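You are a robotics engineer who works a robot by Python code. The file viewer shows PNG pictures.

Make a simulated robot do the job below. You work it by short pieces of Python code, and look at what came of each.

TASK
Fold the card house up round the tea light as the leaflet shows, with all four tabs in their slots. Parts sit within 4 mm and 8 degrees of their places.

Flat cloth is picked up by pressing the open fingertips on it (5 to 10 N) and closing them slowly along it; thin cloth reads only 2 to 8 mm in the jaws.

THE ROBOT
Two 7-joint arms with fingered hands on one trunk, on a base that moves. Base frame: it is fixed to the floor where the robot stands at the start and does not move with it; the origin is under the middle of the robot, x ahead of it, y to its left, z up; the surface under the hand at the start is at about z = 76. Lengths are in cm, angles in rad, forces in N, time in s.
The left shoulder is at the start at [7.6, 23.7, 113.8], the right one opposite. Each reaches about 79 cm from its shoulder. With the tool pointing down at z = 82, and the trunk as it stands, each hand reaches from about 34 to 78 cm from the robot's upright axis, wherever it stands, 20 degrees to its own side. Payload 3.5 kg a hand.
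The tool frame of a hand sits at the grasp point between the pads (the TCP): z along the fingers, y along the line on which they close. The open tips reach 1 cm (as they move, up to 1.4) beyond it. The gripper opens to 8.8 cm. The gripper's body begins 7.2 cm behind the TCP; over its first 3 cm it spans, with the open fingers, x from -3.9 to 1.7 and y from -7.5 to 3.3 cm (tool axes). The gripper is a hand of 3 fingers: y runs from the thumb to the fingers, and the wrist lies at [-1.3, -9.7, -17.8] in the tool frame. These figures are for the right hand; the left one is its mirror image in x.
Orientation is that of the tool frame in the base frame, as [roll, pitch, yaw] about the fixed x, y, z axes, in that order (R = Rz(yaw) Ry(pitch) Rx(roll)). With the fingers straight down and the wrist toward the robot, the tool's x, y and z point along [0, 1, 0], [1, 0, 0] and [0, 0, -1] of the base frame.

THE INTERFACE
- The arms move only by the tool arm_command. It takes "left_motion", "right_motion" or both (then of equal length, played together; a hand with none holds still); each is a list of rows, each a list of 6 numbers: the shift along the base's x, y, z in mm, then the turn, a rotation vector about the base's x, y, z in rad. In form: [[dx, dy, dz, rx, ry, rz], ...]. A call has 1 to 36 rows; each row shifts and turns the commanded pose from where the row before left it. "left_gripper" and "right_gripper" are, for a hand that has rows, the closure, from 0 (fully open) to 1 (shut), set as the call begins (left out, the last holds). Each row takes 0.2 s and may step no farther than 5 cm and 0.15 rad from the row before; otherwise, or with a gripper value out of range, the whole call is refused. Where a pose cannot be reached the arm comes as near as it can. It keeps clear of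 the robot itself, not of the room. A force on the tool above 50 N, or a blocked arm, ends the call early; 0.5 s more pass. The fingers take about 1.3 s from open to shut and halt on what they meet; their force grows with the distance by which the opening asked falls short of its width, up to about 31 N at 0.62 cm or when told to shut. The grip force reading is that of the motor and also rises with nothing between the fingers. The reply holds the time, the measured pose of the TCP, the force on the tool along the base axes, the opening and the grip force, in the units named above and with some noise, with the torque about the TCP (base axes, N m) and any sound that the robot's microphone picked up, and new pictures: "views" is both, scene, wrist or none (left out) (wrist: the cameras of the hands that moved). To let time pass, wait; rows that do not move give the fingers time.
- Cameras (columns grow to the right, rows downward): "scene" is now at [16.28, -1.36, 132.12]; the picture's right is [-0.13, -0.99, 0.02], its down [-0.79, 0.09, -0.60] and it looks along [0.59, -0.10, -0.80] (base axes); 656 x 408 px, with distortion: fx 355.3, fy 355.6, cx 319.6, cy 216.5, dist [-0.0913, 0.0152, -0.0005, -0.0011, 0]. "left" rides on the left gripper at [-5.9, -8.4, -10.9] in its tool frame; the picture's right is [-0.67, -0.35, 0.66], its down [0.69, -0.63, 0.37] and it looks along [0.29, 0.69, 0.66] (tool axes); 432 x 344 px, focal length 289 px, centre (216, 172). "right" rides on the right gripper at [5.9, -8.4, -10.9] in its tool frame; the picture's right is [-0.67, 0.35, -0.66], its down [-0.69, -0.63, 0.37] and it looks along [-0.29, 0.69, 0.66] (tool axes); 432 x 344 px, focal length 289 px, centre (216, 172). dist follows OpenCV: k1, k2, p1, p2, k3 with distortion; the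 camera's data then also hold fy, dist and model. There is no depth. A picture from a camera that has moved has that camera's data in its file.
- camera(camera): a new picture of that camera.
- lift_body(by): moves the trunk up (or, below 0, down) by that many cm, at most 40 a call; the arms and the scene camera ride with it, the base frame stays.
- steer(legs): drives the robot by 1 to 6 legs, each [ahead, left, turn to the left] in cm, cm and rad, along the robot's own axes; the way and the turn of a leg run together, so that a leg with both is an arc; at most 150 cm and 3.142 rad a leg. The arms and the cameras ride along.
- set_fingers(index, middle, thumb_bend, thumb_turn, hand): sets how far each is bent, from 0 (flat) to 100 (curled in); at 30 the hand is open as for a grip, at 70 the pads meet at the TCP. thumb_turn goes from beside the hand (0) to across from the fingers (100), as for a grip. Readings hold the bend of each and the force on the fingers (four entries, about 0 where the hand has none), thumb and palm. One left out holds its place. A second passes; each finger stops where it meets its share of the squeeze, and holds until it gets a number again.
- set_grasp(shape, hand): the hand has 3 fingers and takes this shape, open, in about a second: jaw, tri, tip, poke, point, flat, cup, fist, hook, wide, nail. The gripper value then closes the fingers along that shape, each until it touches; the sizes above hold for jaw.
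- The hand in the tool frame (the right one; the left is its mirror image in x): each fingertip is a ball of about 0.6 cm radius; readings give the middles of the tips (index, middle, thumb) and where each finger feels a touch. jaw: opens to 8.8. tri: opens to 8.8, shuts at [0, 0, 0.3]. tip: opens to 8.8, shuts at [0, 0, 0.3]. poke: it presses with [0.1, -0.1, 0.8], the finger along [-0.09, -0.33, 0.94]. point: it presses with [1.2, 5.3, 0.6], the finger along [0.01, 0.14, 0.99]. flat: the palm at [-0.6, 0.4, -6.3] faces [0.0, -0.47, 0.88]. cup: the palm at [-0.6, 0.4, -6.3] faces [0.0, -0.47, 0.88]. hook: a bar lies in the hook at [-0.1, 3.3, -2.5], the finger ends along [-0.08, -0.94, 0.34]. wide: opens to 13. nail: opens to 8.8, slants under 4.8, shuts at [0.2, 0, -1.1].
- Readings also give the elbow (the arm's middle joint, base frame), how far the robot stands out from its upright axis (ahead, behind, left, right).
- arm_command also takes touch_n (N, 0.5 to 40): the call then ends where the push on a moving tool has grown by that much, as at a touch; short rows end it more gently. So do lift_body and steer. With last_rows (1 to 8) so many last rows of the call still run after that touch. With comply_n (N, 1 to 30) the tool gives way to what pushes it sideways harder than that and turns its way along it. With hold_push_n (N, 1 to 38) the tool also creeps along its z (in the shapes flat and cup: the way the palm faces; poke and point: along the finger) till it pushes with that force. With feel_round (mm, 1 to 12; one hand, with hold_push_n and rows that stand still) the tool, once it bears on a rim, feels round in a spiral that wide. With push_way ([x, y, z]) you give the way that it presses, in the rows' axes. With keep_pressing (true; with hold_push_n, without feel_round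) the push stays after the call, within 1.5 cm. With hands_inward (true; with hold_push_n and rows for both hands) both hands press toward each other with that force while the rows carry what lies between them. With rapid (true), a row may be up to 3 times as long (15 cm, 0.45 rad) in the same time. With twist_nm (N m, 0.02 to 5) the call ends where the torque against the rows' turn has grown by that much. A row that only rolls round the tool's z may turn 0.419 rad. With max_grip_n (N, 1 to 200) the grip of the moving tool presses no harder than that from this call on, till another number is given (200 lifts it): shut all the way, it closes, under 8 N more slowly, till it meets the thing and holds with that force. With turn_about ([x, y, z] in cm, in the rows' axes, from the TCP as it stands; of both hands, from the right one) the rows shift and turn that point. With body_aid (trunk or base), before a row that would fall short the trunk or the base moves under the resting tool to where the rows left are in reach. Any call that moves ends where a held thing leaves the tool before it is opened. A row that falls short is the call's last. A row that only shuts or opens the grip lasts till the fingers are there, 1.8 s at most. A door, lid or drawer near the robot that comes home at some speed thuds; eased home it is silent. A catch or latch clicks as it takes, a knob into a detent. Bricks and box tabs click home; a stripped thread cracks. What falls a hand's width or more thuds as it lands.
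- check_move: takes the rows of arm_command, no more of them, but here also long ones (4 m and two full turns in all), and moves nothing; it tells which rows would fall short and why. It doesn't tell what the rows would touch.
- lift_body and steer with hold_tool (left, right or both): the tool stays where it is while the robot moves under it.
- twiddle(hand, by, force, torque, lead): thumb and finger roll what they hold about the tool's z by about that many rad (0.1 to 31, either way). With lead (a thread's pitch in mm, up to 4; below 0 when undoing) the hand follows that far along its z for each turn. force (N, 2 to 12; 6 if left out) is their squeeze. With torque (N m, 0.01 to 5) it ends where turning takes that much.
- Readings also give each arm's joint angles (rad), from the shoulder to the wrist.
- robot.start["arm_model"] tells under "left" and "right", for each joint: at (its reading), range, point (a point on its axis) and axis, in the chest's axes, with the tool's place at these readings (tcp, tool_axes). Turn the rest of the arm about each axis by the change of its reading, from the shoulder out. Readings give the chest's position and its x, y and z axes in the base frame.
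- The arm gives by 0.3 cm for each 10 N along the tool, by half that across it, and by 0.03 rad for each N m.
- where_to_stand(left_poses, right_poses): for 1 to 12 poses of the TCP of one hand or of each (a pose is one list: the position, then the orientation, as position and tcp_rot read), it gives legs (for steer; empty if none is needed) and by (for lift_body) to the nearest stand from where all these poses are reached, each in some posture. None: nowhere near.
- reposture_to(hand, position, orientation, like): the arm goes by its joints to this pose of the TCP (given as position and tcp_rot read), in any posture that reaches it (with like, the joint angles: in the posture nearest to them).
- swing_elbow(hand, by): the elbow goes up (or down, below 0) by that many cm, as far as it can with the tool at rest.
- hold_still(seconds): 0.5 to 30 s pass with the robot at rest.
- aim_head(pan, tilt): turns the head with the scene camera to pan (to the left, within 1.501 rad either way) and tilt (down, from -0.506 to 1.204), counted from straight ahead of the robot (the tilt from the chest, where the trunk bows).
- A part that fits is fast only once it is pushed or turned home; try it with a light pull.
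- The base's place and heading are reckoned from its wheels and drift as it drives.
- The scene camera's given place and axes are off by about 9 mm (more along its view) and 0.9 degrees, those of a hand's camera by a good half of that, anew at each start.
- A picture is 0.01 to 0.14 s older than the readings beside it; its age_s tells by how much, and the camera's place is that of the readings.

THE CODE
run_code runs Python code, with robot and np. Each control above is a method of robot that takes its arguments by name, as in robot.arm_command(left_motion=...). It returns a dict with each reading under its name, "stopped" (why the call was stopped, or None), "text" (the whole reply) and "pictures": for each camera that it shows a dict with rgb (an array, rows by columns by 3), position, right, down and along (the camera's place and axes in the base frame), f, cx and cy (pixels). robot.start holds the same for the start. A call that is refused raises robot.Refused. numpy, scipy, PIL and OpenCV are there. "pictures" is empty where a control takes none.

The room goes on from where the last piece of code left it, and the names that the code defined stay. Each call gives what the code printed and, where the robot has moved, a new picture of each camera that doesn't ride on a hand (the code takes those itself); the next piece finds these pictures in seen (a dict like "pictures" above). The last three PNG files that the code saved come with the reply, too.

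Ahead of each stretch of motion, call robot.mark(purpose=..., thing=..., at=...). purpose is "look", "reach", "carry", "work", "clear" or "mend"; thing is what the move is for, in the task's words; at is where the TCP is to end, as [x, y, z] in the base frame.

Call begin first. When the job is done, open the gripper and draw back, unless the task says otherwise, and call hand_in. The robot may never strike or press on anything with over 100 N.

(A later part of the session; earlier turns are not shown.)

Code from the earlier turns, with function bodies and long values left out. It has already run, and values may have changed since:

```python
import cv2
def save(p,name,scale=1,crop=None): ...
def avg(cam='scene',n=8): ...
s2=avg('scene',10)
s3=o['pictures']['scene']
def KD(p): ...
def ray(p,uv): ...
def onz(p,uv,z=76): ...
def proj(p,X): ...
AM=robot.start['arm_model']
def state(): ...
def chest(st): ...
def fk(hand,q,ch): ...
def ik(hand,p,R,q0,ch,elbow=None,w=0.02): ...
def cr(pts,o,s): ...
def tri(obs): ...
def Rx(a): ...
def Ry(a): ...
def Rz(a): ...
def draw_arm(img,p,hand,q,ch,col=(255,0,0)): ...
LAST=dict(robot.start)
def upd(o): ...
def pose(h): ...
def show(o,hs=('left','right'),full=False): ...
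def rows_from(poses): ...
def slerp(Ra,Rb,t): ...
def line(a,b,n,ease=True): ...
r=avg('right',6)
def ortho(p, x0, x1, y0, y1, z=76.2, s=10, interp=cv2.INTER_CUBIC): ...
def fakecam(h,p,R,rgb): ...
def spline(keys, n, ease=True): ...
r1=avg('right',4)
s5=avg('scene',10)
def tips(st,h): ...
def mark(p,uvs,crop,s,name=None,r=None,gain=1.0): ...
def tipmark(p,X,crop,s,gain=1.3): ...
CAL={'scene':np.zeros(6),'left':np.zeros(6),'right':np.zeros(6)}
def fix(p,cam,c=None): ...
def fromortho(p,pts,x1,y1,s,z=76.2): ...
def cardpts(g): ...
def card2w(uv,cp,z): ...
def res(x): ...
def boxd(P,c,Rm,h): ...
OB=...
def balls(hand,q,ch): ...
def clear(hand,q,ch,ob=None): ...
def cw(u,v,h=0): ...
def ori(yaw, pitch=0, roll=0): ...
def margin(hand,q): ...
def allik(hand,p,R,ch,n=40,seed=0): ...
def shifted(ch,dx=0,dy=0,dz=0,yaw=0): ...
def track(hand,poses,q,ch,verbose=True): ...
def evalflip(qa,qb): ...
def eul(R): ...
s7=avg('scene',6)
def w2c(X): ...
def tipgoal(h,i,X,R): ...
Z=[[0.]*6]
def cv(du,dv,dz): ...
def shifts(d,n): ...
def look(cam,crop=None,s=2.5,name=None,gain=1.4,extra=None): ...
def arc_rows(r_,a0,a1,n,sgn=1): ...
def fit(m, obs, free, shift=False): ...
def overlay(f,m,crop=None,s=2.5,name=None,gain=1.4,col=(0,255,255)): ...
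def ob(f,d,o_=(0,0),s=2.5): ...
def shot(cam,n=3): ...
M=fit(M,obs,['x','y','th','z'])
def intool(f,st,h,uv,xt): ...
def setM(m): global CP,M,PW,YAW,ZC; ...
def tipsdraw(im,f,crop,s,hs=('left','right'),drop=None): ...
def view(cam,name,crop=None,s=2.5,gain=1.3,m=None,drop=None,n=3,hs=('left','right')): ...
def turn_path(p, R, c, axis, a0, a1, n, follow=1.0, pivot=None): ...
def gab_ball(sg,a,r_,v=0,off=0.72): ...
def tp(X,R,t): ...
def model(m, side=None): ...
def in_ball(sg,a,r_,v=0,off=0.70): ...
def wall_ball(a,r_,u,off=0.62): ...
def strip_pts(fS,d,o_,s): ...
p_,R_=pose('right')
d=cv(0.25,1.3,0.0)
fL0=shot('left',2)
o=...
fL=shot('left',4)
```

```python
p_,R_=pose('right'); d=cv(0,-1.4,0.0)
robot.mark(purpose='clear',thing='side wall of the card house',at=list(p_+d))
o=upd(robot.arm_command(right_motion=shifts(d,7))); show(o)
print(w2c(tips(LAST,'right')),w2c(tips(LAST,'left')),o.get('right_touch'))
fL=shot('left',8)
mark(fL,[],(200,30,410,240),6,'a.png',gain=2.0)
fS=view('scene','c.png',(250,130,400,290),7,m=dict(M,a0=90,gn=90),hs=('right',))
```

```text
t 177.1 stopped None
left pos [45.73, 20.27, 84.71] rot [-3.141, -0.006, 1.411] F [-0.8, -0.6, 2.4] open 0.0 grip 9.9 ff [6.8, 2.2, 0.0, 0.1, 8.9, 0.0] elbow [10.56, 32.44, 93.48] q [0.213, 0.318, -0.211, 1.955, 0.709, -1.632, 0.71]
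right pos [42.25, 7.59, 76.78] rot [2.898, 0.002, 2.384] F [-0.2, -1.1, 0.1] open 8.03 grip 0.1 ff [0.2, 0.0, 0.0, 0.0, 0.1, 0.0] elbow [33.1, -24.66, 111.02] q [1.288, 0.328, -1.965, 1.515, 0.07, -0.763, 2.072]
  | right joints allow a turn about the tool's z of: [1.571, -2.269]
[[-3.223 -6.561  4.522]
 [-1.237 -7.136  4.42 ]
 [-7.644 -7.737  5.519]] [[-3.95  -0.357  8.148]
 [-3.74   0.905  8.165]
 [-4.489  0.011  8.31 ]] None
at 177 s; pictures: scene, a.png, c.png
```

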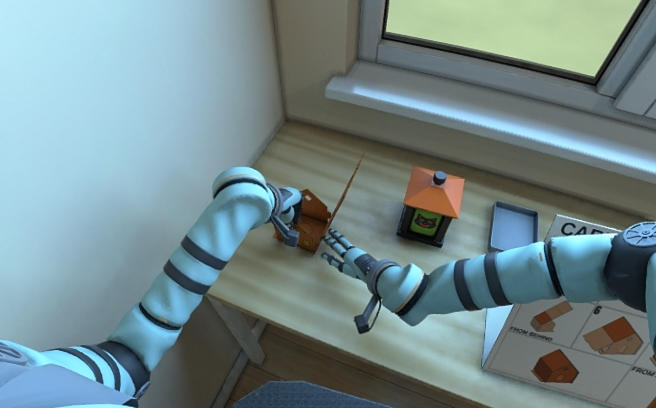

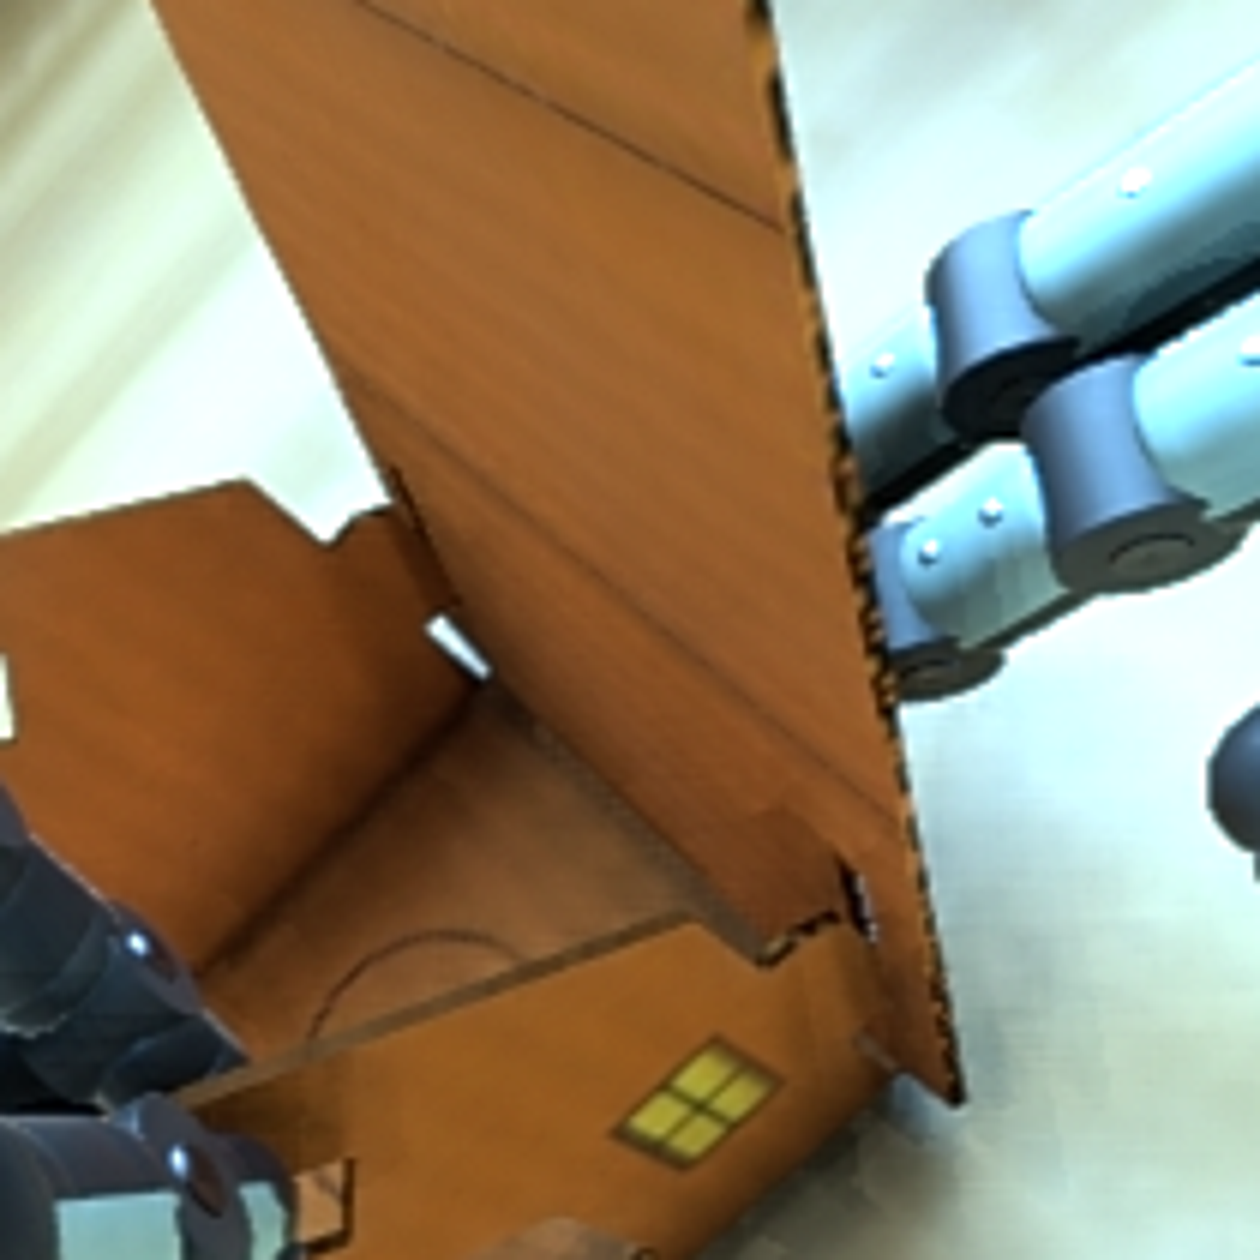

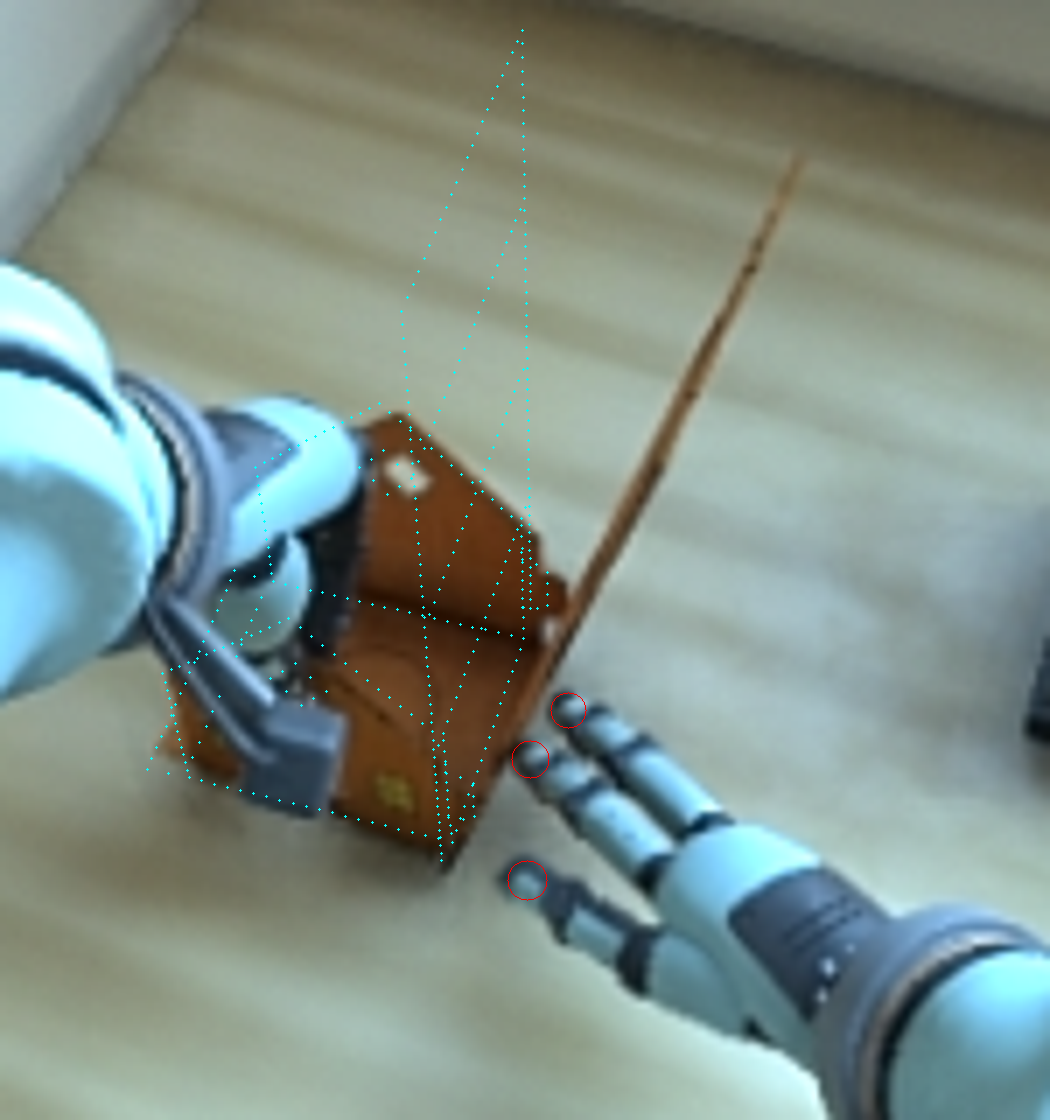

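```python
oL=ob(fL,dict(feR=(246,486),fT5=(327,552),fT0=(425,628),hfR=(488,679),sn=(955,1104),neR=(693,923),nT5=(765,967),c2n=(778,229),c1n=(899,822),Sf1=(391,466),Sn1=(848,860),nD3=(353,1156)),(200,30),6)
oS=ob(fS,dict(ef=(805,152),ft=(397,411),sn=(441,874)),(250,130),7)
m=fit(dict(M,a0=73,gn=90,gf=90),oL+oS,['x','y','th','a0','gn','gf']); setM(m)
# base outline and rack from earlier pictures
f3=fix(s3,'scene'); f7=fix(s7,'scene'); f5=fix(s5,'scene')
for z in (15,25,35): print(z,onz(f5,[[273,368],[240,388],[445,407]],z).round(1).tolist(),onz(f7,[[274,385],[242,402]],z).round(1).tolist())
fr1=fix(r1,'right'); fr0=fix(r,'right')
print('tea top',[onz(fr1,cr([(462,205)],(175,125),10),z).round(2) for z in (77.7,78.2)],'bottom',onz(fr1,cr([(412,232)],(175,125),10),76.05))
print('rack',onz(fr1,cr([(262,482),(298,622),(318,548)],(175,125),10),77.5).round(1))
for z in (82,84,86,88): print(z,onz(fr0,cr([(975,585),(890,480)],(170,264),8),z).round(1).tolist())
print(LAST['chest position'],LAST['trunk travel left (down, up)'])
s8=shot('scene',6); mark(s8,[],(540,170,656,260),8,'a.png');
```

```text
{'x': 49.73, 'y': 19.85, 'th': -6.25, 'a0': 73.63, 'gn': 88.23, 'gf': 85.93} res [ 1.2 -0.9  1.6  0.   3.3  2.8  4.   3.9  0.5  3.4 -0.5 -0.4  0.1  2.  -4.9 -6.4 -1.6 -0.6  3.1  2.7 -0.3  1.  -0.7  0.   1.5  0.2  2.2 -2.2 -1.   0.2]
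15 [[24.2, 26.3, 15.0], [15.7, 34.1, 15.0], [27.1, -26.6, 15.0]] [[29.9, 27.2, 15.0], [21.5, 35.7, 15.0]]
25 [[23.3, 24.3, 25.0], [15.6, 31.4, 25.0], [26.0, -24.1, 25.0]] [[28.2, 25.3, 25.0], [20.5, 33.2, 25.0]]
35 [[22.4, 22.3, 35.0], [15.4, 28.7, 35.0], [24.9, -21.6, 35.0]] [[26.5, 23.5, 35.0], [19.5, 30.6, 35.0]]
tea top [array([[ 66.34, -47.59,  77.7 ]]), array([[ 66.15, -46.99,  78.2 ]])] bottom [[ 66.447 -47.636  76.05 ]]
rack [[ 61.1 -39.2  77.5]
 [ 58.3 -38.8  77.5]
 [ 59.6 -40.   77.5]]
82 [[60.7, -50.8, 82.0], [61.2, -48.0, 82.0]]
84 [[59.5, -48.4, 84.0], [60.0, -45.7, 84.0]]
86 [[58.4, -46.0, 86.0], [58.8, -43.5, 86.0]]
88 [[57.2, -43.6, 88.0], [57.6, -41.3, 88.0]]
[-0.46, -0.02, 121.57] [-29.1, 16.3]
at 177 s; pictures: a.png
```

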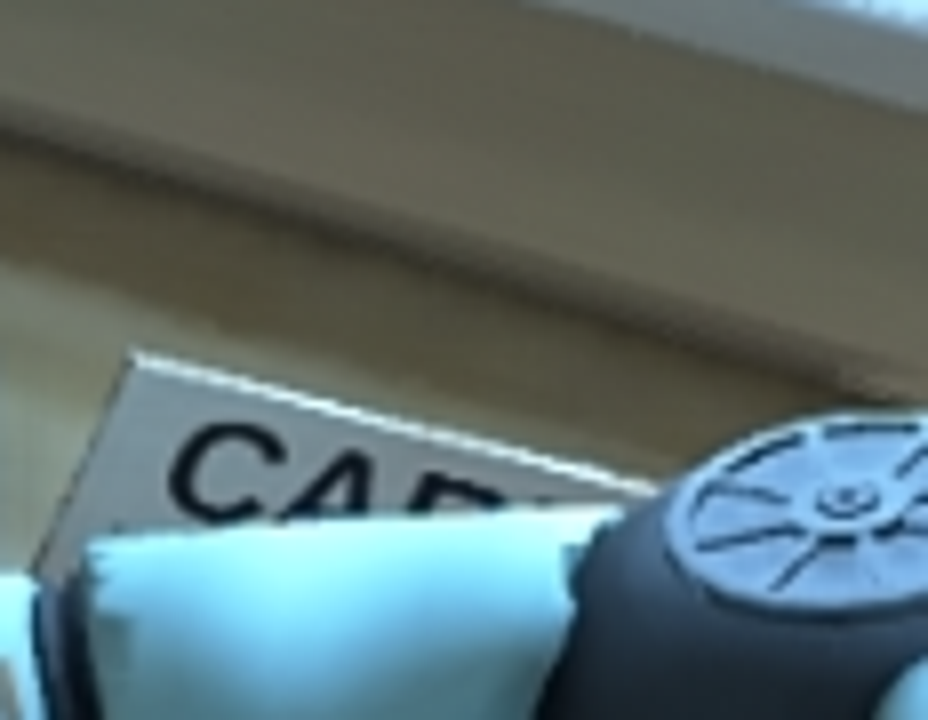

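```python
import inspect
print(M)
print(OB)
show(LAST,['left','right'])
```

```text
{'x': 49.73065073189354, 'y': 19.852360060703298, 'z': 76.25, 'th': -6.253538955442531, 'gf': 85.93114506172338, 'gn': 88.23078467911976, 'a0': 73.62612817693491, 'a1': 0, 'a2': 0, 'a3': 0, 'side': {'n': -1}, 'rx': 0, 'ry': 0}
{'leaflet': (array([ 36.603, -40.436,  89.45 ]), array([[-0.051,  0.501, -0.864],
       [-0.999, -0.026,  0.044],
       [ 0.   ,  0.865,  0.501]]), array([20.8  , 15.083,  0.3  ])), 'lantern': (array([58.8, -5.3, 82.3]), array([[ 0.998,  0.063,  0.   ],
       [-0.063,  0.998, -0.   ],
       [-0.   ,  0.   ,  1.   ]]), array([5.4, 5.4, 6. ])), 'knob': (array([58.8, -5.3, 90. ]), array([[ 0.998,  0.063,  0.   ],
       [-0.063,  0.998, -0.   ],
       [-0.   ,  0.   ,  1.   ]]), array([2. , 2. , 2.3])), 'wall': (array([ 51.384,  50.23 , 100.   ]), array([[ 0.993,  0.118,  0.   ],
       [-0.118,  0.993, -0.   ],
       [-0.   ,  0.   ,  1.   ]]), array([200,  10, 200])), 'back': (array([ 95.23 ,  34.816, 100.   ]), array([[ 0.993,  0.118,  0.   ],
       [-0.118,  0.993, -0.   ],
       [-0.   ,  0.   ,  1.   ]]), array([ 10, 200, 200])), 'sill': (array([ 75.969, -42.335,  92.5  ]), array([[ 0.993,  0.118,  0.   ],
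       [-0.118,  0.993, -0.   ],
       [-0.   ,  0.   ,  1.   ]]), array([ 5. , 65. ,  1.8])), 'table': (array([ 51.099, -31.293,  74.8  ]), array([[ 0.993,  0.118,  0.   ],
       [-0.118,  0.993, -0.   ],
       [-0.   ,  0.   ,  1.   ]]), array([28. , 70. ,  1.5]))}
t 177.1 stopped None
left pos [45.73, 20.27, 84.71] rot [-3.141, -0.006, 1.411] F [-0.8, -0.6, 2.4] open 0.0 grip 9.9 ff [6.8, 2.2, 0.0, 0.1, 8.9, 0.0] elbow [10.56, 32.44, 93.48] q [0.213, 0.318, -0.211, 1.955, 0.709, -1.632, 0.71]
right pos [42.25, 7.59, 76.78] rot [2.898, 0.002, 2.384] F [-0.2, -1.1, 0.1] open 8.03 grip 0.1 ff [0.2, 0.0, 0.0, 0.0, 0.1, 0.0] elbow [33.1, -24.66, 111.02] q [1.288, 0.328, -1.965, 1.515, 0.07, -0.763, 2.072]
  | right joints allow a turn about the tool's z of: [1.571, -2.269]
at 177 s; pictures: none, as the robot has not moved
```

```python
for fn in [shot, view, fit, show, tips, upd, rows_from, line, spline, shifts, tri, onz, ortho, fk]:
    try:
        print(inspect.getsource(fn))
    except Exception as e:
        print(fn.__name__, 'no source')
S1=shot('scene','s1'); L1=shot('left','l1'); R1=shot('right','r1')
mark(S1,[],(0,0,656,408),2,'a_scene.png',gain=1.2)
mark(L1,[],(0,0,432,344),2.5,'a_left.png',gain=1.3)
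mark(R1,[],(0,0,432,344),2.5,'a_right.png',gain=1.3)
```

```text
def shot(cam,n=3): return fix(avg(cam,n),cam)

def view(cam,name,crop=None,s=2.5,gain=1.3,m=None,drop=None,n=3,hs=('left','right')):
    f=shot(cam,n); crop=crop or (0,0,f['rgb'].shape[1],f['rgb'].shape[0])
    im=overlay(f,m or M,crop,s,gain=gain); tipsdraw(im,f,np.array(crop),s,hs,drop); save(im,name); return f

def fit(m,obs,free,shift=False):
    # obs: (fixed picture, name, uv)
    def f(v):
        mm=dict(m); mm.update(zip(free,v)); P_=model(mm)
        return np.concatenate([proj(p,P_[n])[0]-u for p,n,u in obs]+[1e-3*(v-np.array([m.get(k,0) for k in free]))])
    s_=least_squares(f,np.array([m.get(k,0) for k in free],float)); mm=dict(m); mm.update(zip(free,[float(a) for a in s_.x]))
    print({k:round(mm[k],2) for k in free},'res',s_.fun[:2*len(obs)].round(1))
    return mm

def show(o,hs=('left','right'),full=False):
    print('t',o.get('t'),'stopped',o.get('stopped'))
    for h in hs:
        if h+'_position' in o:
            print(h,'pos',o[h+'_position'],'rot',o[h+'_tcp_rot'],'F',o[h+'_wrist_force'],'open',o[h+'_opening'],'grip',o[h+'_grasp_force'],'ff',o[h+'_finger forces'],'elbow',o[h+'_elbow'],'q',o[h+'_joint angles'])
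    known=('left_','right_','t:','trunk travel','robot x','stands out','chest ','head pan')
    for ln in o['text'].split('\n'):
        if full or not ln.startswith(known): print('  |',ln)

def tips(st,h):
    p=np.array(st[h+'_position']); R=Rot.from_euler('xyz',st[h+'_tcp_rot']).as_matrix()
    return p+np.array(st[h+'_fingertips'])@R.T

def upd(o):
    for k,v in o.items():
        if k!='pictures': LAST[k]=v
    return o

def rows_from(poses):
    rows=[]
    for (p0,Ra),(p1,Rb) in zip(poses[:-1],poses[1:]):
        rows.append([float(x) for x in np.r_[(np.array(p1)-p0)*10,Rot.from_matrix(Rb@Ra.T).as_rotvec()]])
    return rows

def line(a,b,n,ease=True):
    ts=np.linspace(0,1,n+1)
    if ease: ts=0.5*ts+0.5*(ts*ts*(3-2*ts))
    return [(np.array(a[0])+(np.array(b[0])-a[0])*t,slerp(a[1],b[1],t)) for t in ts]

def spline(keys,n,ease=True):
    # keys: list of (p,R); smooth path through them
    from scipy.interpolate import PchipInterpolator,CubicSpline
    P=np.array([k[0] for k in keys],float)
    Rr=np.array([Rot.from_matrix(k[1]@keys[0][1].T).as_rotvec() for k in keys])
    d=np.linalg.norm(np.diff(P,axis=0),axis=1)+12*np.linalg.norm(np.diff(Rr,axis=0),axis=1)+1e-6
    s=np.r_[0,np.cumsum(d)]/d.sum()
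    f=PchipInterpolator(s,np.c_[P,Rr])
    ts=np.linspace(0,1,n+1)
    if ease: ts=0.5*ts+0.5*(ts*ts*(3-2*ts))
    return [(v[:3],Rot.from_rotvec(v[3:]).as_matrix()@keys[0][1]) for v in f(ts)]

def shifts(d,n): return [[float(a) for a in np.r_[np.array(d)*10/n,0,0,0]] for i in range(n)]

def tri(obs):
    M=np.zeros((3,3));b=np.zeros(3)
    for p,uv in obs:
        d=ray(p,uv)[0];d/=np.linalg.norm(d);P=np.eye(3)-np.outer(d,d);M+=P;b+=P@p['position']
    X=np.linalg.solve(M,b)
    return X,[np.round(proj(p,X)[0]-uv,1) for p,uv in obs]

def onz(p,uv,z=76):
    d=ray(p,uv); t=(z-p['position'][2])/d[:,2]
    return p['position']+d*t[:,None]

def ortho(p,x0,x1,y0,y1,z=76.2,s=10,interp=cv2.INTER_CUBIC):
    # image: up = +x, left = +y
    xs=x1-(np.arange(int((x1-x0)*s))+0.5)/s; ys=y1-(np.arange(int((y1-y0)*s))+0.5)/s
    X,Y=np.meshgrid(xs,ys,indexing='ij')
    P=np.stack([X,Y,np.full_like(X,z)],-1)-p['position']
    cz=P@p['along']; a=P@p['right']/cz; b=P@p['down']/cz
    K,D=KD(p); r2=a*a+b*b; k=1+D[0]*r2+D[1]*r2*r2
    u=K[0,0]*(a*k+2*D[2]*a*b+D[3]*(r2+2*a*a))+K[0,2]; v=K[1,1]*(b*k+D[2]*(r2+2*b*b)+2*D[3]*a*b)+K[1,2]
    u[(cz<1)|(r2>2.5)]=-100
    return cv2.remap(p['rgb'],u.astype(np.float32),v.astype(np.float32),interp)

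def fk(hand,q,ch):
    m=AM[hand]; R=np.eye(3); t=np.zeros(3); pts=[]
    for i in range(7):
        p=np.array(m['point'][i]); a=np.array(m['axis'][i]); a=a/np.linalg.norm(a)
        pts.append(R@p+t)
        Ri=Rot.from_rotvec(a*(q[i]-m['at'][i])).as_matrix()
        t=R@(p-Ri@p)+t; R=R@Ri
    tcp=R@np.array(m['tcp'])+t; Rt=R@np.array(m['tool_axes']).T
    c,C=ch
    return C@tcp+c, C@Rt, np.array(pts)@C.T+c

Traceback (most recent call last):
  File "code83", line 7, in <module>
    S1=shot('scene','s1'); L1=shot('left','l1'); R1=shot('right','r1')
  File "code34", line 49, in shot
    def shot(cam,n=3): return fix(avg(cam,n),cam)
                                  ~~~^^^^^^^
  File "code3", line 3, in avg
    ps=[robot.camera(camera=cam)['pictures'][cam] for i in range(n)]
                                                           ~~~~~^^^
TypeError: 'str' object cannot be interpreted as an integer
at 177 s; pictures: none, as the robot has not moved
```

```python
S1=shot('scene'); L1=shot('left'); R1=shot('right')
mark(S1,[],(0,0,656,408),2,'a_scene.png',gain=1.2)
mark(L1,[],(0,0,432,344),2.5,'a_left.png',gain=1.3)
mark(R1,[],(0,0,432,344),2.5,'a_right.png',gain=1.3)
```

```text
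at 177 s; pictures: a_scene.png, a_left.png, a_right.png
```

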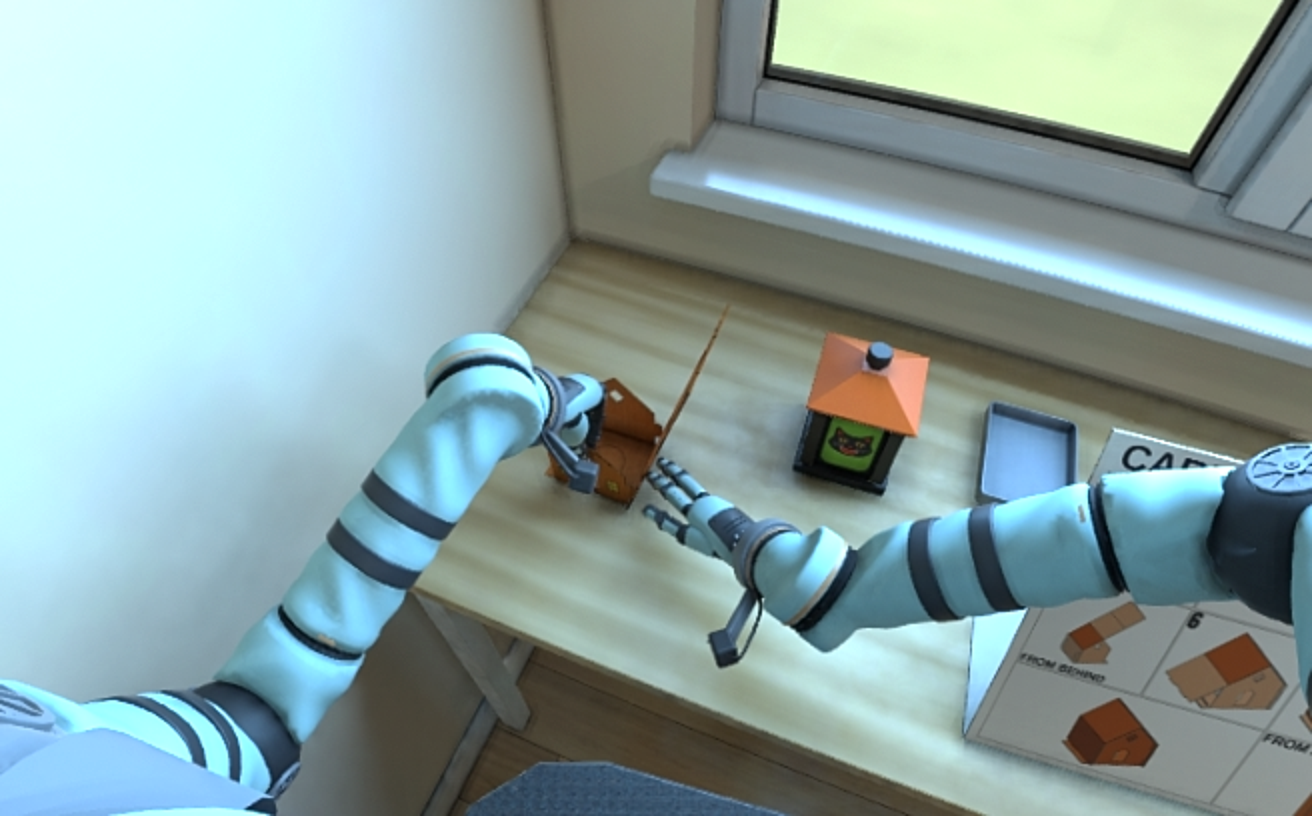

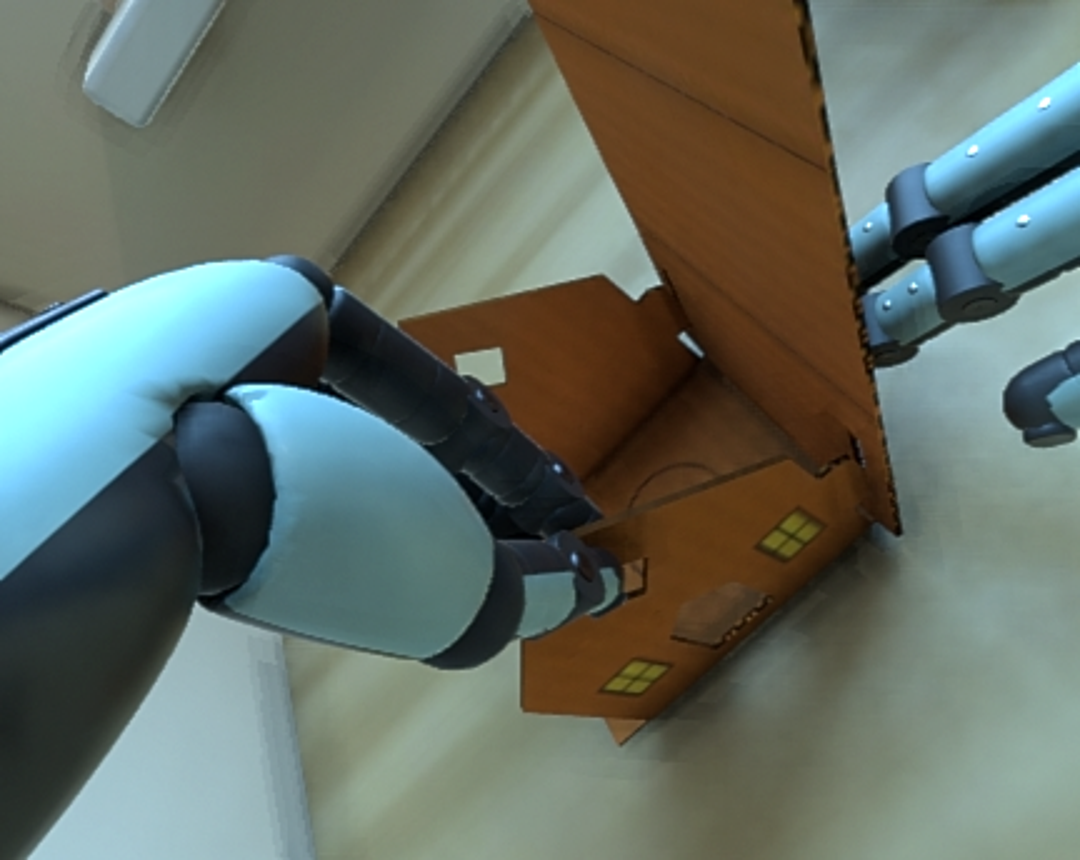

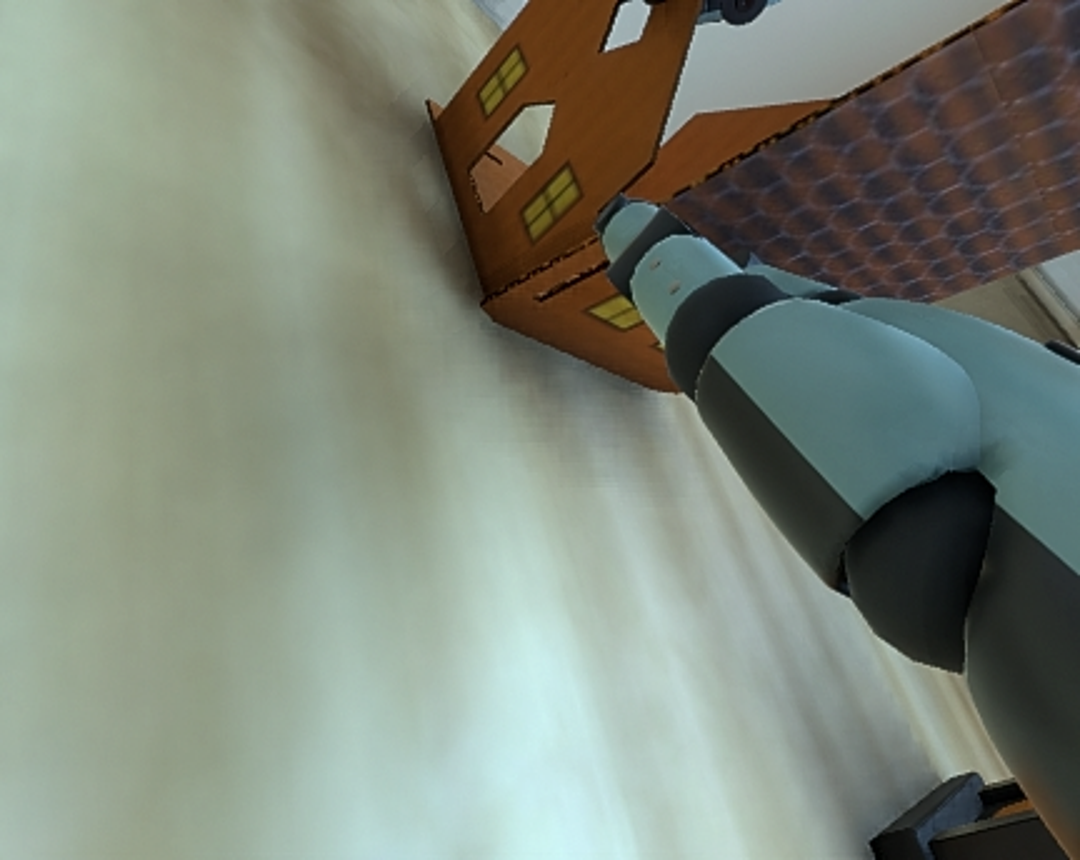

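```python
print([ln for ln in LAST['text'].split('\n') if ln.startswith(('stands','trunk','robot x','chest'))])
for h in ('left','right'): print(h,np.array(AM[h]['range']).round(2).tolist())
ch0=chest(LAST); qL=np.array(LAST['left_joint angles']); qR=np.array(LAST['right_joint angles'])
for h,q in (('left',qL),('right',qR)):
    p,R,pts=fk(h,q,ch0); print(h,p.round(1)); print(pts.round(1)); print('upper',np.linalg.norm(pts[3]-pts[1]),'fore',np.linalg.norm(pts[5]-pts[3]))
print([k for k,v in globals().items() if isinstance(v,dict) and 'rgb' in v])
import os; print(sorted([f for f in os.listdir('.') if f.endswith('.png')])[:200]); print(os.getcwd())
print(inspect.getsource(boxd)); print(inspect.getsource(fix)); print(CAL)
```

```text
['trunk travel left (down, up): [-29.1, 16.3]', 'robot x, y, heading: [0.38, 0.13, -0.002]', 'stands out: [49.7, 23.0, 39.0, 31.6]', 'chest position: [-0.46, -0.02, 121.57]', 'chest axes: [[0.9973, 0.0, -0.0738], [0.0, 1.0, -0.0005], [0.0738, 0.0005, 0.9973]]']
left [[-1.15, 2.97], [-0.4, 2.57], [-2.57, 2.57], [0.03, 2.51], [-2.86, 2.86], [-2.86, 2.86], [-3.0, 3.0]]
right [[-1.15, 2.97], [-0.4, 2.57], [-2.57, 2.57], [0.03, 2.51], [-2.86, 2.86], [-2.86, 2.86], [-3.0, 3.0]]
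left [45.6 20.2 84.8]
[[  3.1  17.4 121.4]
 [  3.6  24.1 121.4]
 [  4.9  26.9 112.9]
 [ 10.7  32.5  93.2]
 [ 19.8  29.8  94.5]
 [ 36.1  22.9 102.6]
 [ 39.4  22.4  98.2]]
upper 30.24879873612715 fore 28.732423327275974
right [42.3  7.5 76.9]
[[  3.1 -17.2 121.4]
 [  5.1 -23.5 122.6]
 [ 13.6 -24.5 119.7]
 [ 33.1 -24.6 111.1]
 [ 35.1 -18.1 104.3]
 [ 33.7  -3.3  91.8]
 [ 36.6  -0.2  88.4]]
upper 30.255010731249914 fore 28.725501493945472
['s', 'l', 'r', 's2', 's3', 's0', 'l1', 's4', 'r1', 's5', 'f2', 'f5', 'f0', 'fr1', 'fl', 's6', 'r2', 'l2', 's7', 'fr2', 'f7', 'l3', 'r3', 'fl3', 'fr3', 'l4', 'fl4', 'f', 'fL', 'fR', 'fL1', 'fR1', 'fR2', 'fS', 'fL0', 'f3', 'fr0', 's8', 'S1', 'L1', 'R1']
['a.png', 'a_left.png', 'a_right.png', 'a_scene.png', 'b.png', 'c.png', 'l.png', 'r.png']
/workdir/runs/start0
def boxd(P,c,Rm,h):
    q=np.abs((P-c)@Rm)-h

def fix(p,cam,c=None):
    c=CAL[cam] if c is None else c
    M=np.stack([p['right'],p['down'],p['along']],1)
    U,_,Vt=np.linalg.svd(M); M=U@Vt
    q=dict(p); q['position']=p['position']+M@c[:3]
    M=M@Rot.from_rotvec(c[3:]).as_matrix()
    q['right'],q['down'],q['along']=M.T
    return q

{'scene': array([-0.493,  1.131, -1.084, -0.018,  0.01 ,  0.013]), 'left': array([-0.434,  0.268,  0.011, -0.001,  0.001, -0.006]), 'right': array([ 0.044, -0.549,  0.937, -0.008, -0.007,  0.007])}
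at 177 s; pictures: none, as the robot has not moved
```

```python
for k in ['s','s2','s3','s0','s4','s5','s6','s7','s8','r','r1','r2','r3','l','l1','l2']:
    p=globals()[k]; print(k,p['rgb'].shape,np.round(p['position'],1),np.round(p['along'],2))
def sheet(keys,name,w=3):
    ims=[cv2.resize(globals()[k]['rgb'],(656,408)) for k in keys]
    for im,k in zip(ims,keys): cv2.putText(im,k,(10,30),0,1,(255,0,0),2)
    while len(ims)%w: ims.append(np.zeros_like(ims[0]))
    save(np.vstack([np.hstack(ims[i:i+w]) for i in range(0,len(ims),w)]),name)
sheet(['s','s2','s3','s0','s4','s5','s6','s7','s8'],'a.png')
```

```text
s (408, 656, 3) [ 16.3  -1.4 132.1] [ 0.59 -0.1  -0.8 ]
s2 (408, 656, 3) [ 14.3  -5.8 132.3] [ 0.43 -0.45 -0.78]
s3 (408, 656, 3) [ 15.4   2.4 131.5] [ 0.5   0.2  -0.84]
s0 (408, 656, 3) [ 16.3  -1.4 132.1] [ 0.59 -0.1  -0.8 ]
s4 (408, 656, 3) [ 15.4   2.6 131.6] [ 0.5   0.2  -0.84]
s5 (408, 656, 3) [ 15.4   2.6 131.4] [ 0.5   0.2  -0.84]
s6 (408, 656, 3) [  9.7   2.7 145.2] [ 0.6   0.2  -0.78]
s7 (408, 656, 3) [  9.7   2.6 145.3] [ 0.6   0.2  -0.78]
s8 (408, 656, 3) [  9.5   2.6 140.9] [ 0.56  0.18 -0.81]
r (344, 432, 3) [ 41.2 -13.1 114. ] [ 0.69 -0.28 -0.66]
r1 (344, 432, 3) [ 51.    0.3 117.1] [ 0.16 -0.73 -0.66]
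r2 (344, 432, 3) [33.4  0.2 94. ] [ 0.77  0.53 -0.35]
r3 (344, 432, 3) [35.9  3.2 87.8] [ 0.68  0.41 -0.61]
l (344, 432, 3) [ 44.2  15.4 114.3] [ 0.69  0.29 -0.66]
l1 (344, 432, 3) [ 47.5  23.1 101. ] [ 0.7   0.29 -0.66]
l2 (344, 432, 3) [ 47.5  23.1 101. ] [ 0.7   0.29 -0.66]
at 177 s; pictures: a.png
```

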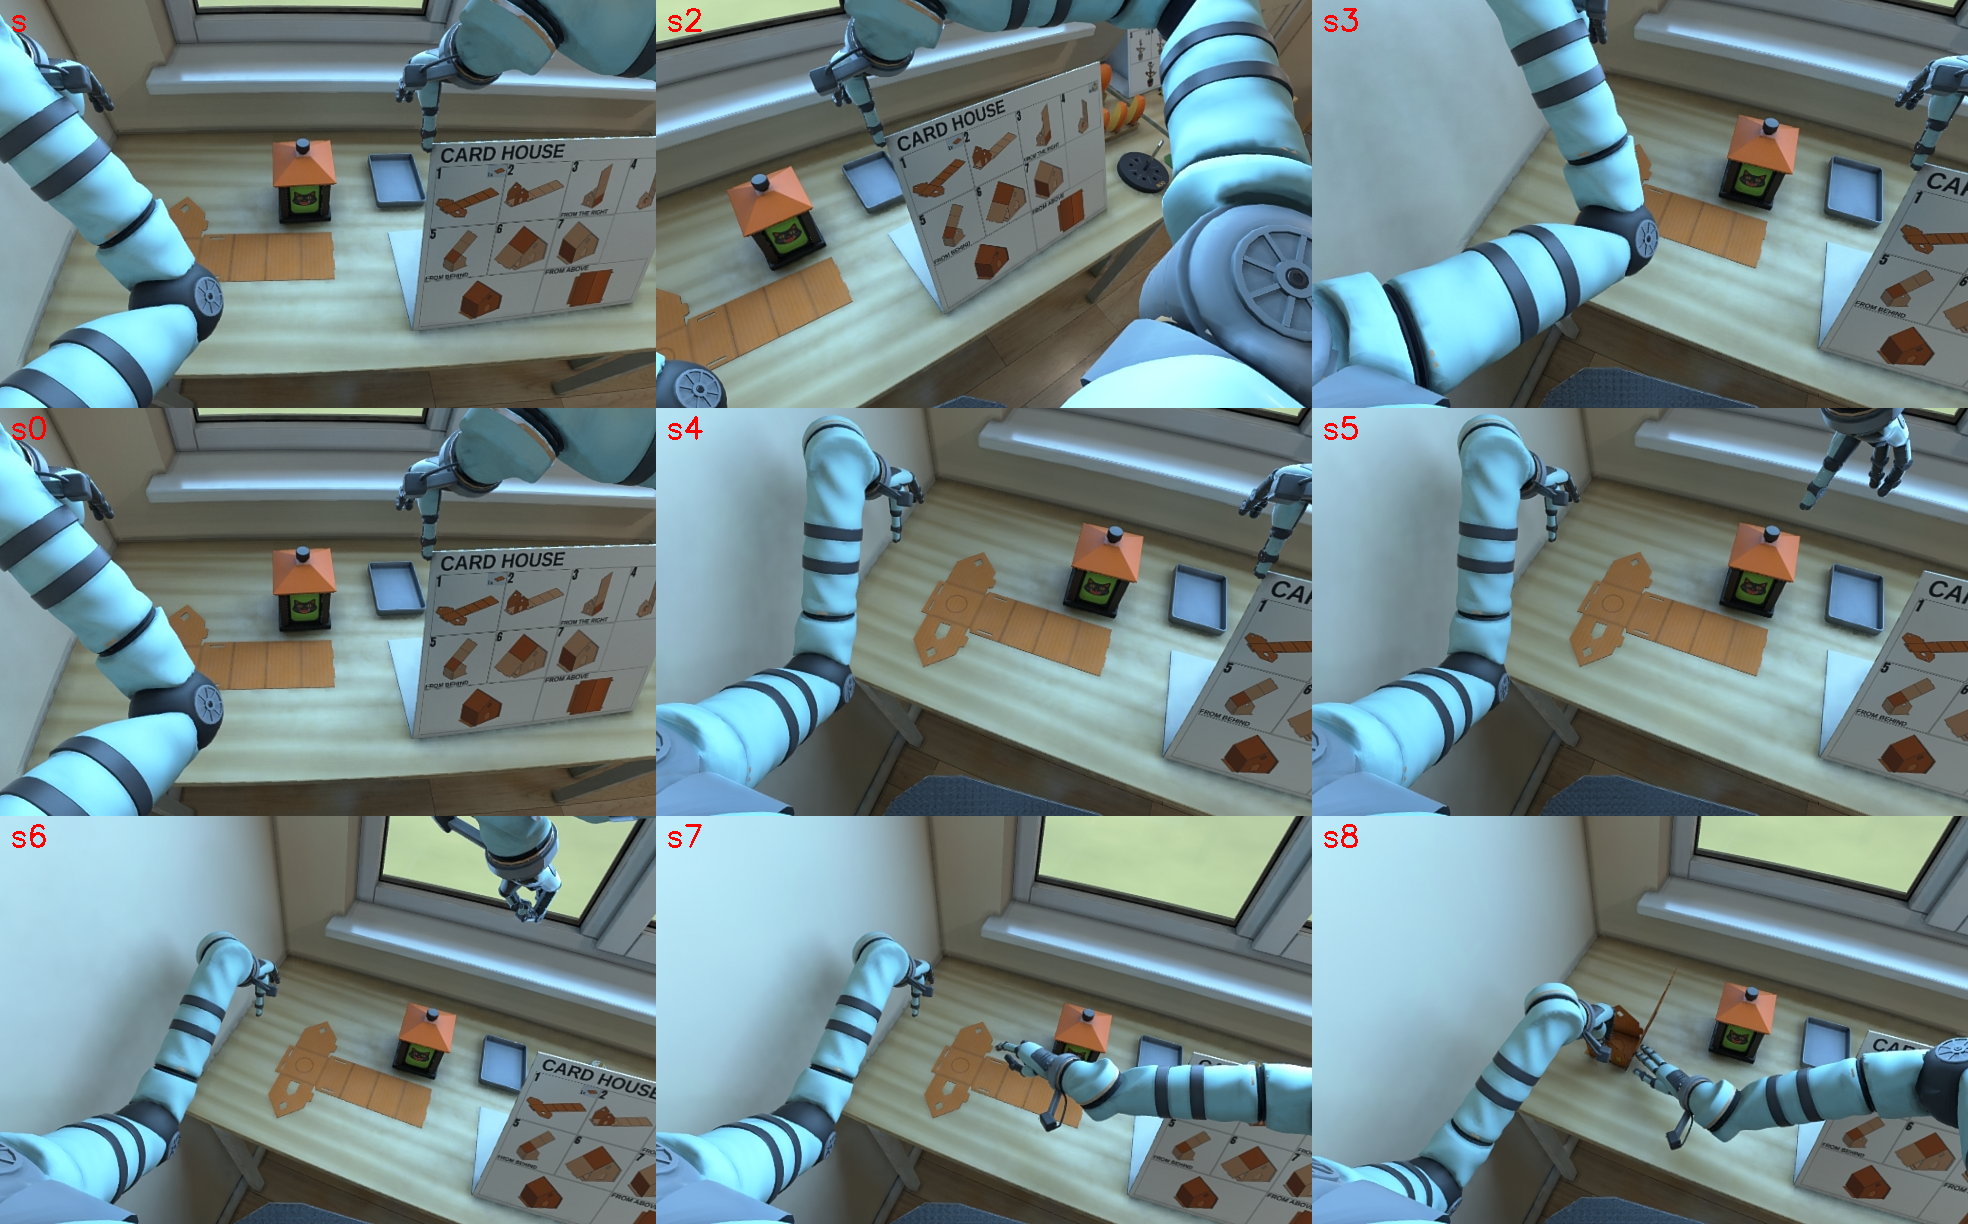

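```python
mark(r,[],(0,0,432,344),2.5,'a.png',gain=1.2)
mark(r1,[],(0,0,432,344),2.5,'b.png',gain=1.2)
mark(s2,[],(220,50,470,320),4.5,'c.png',gain=1.3)
```

```text
at 177 s; pictures: a.png, b.png, c.png
```

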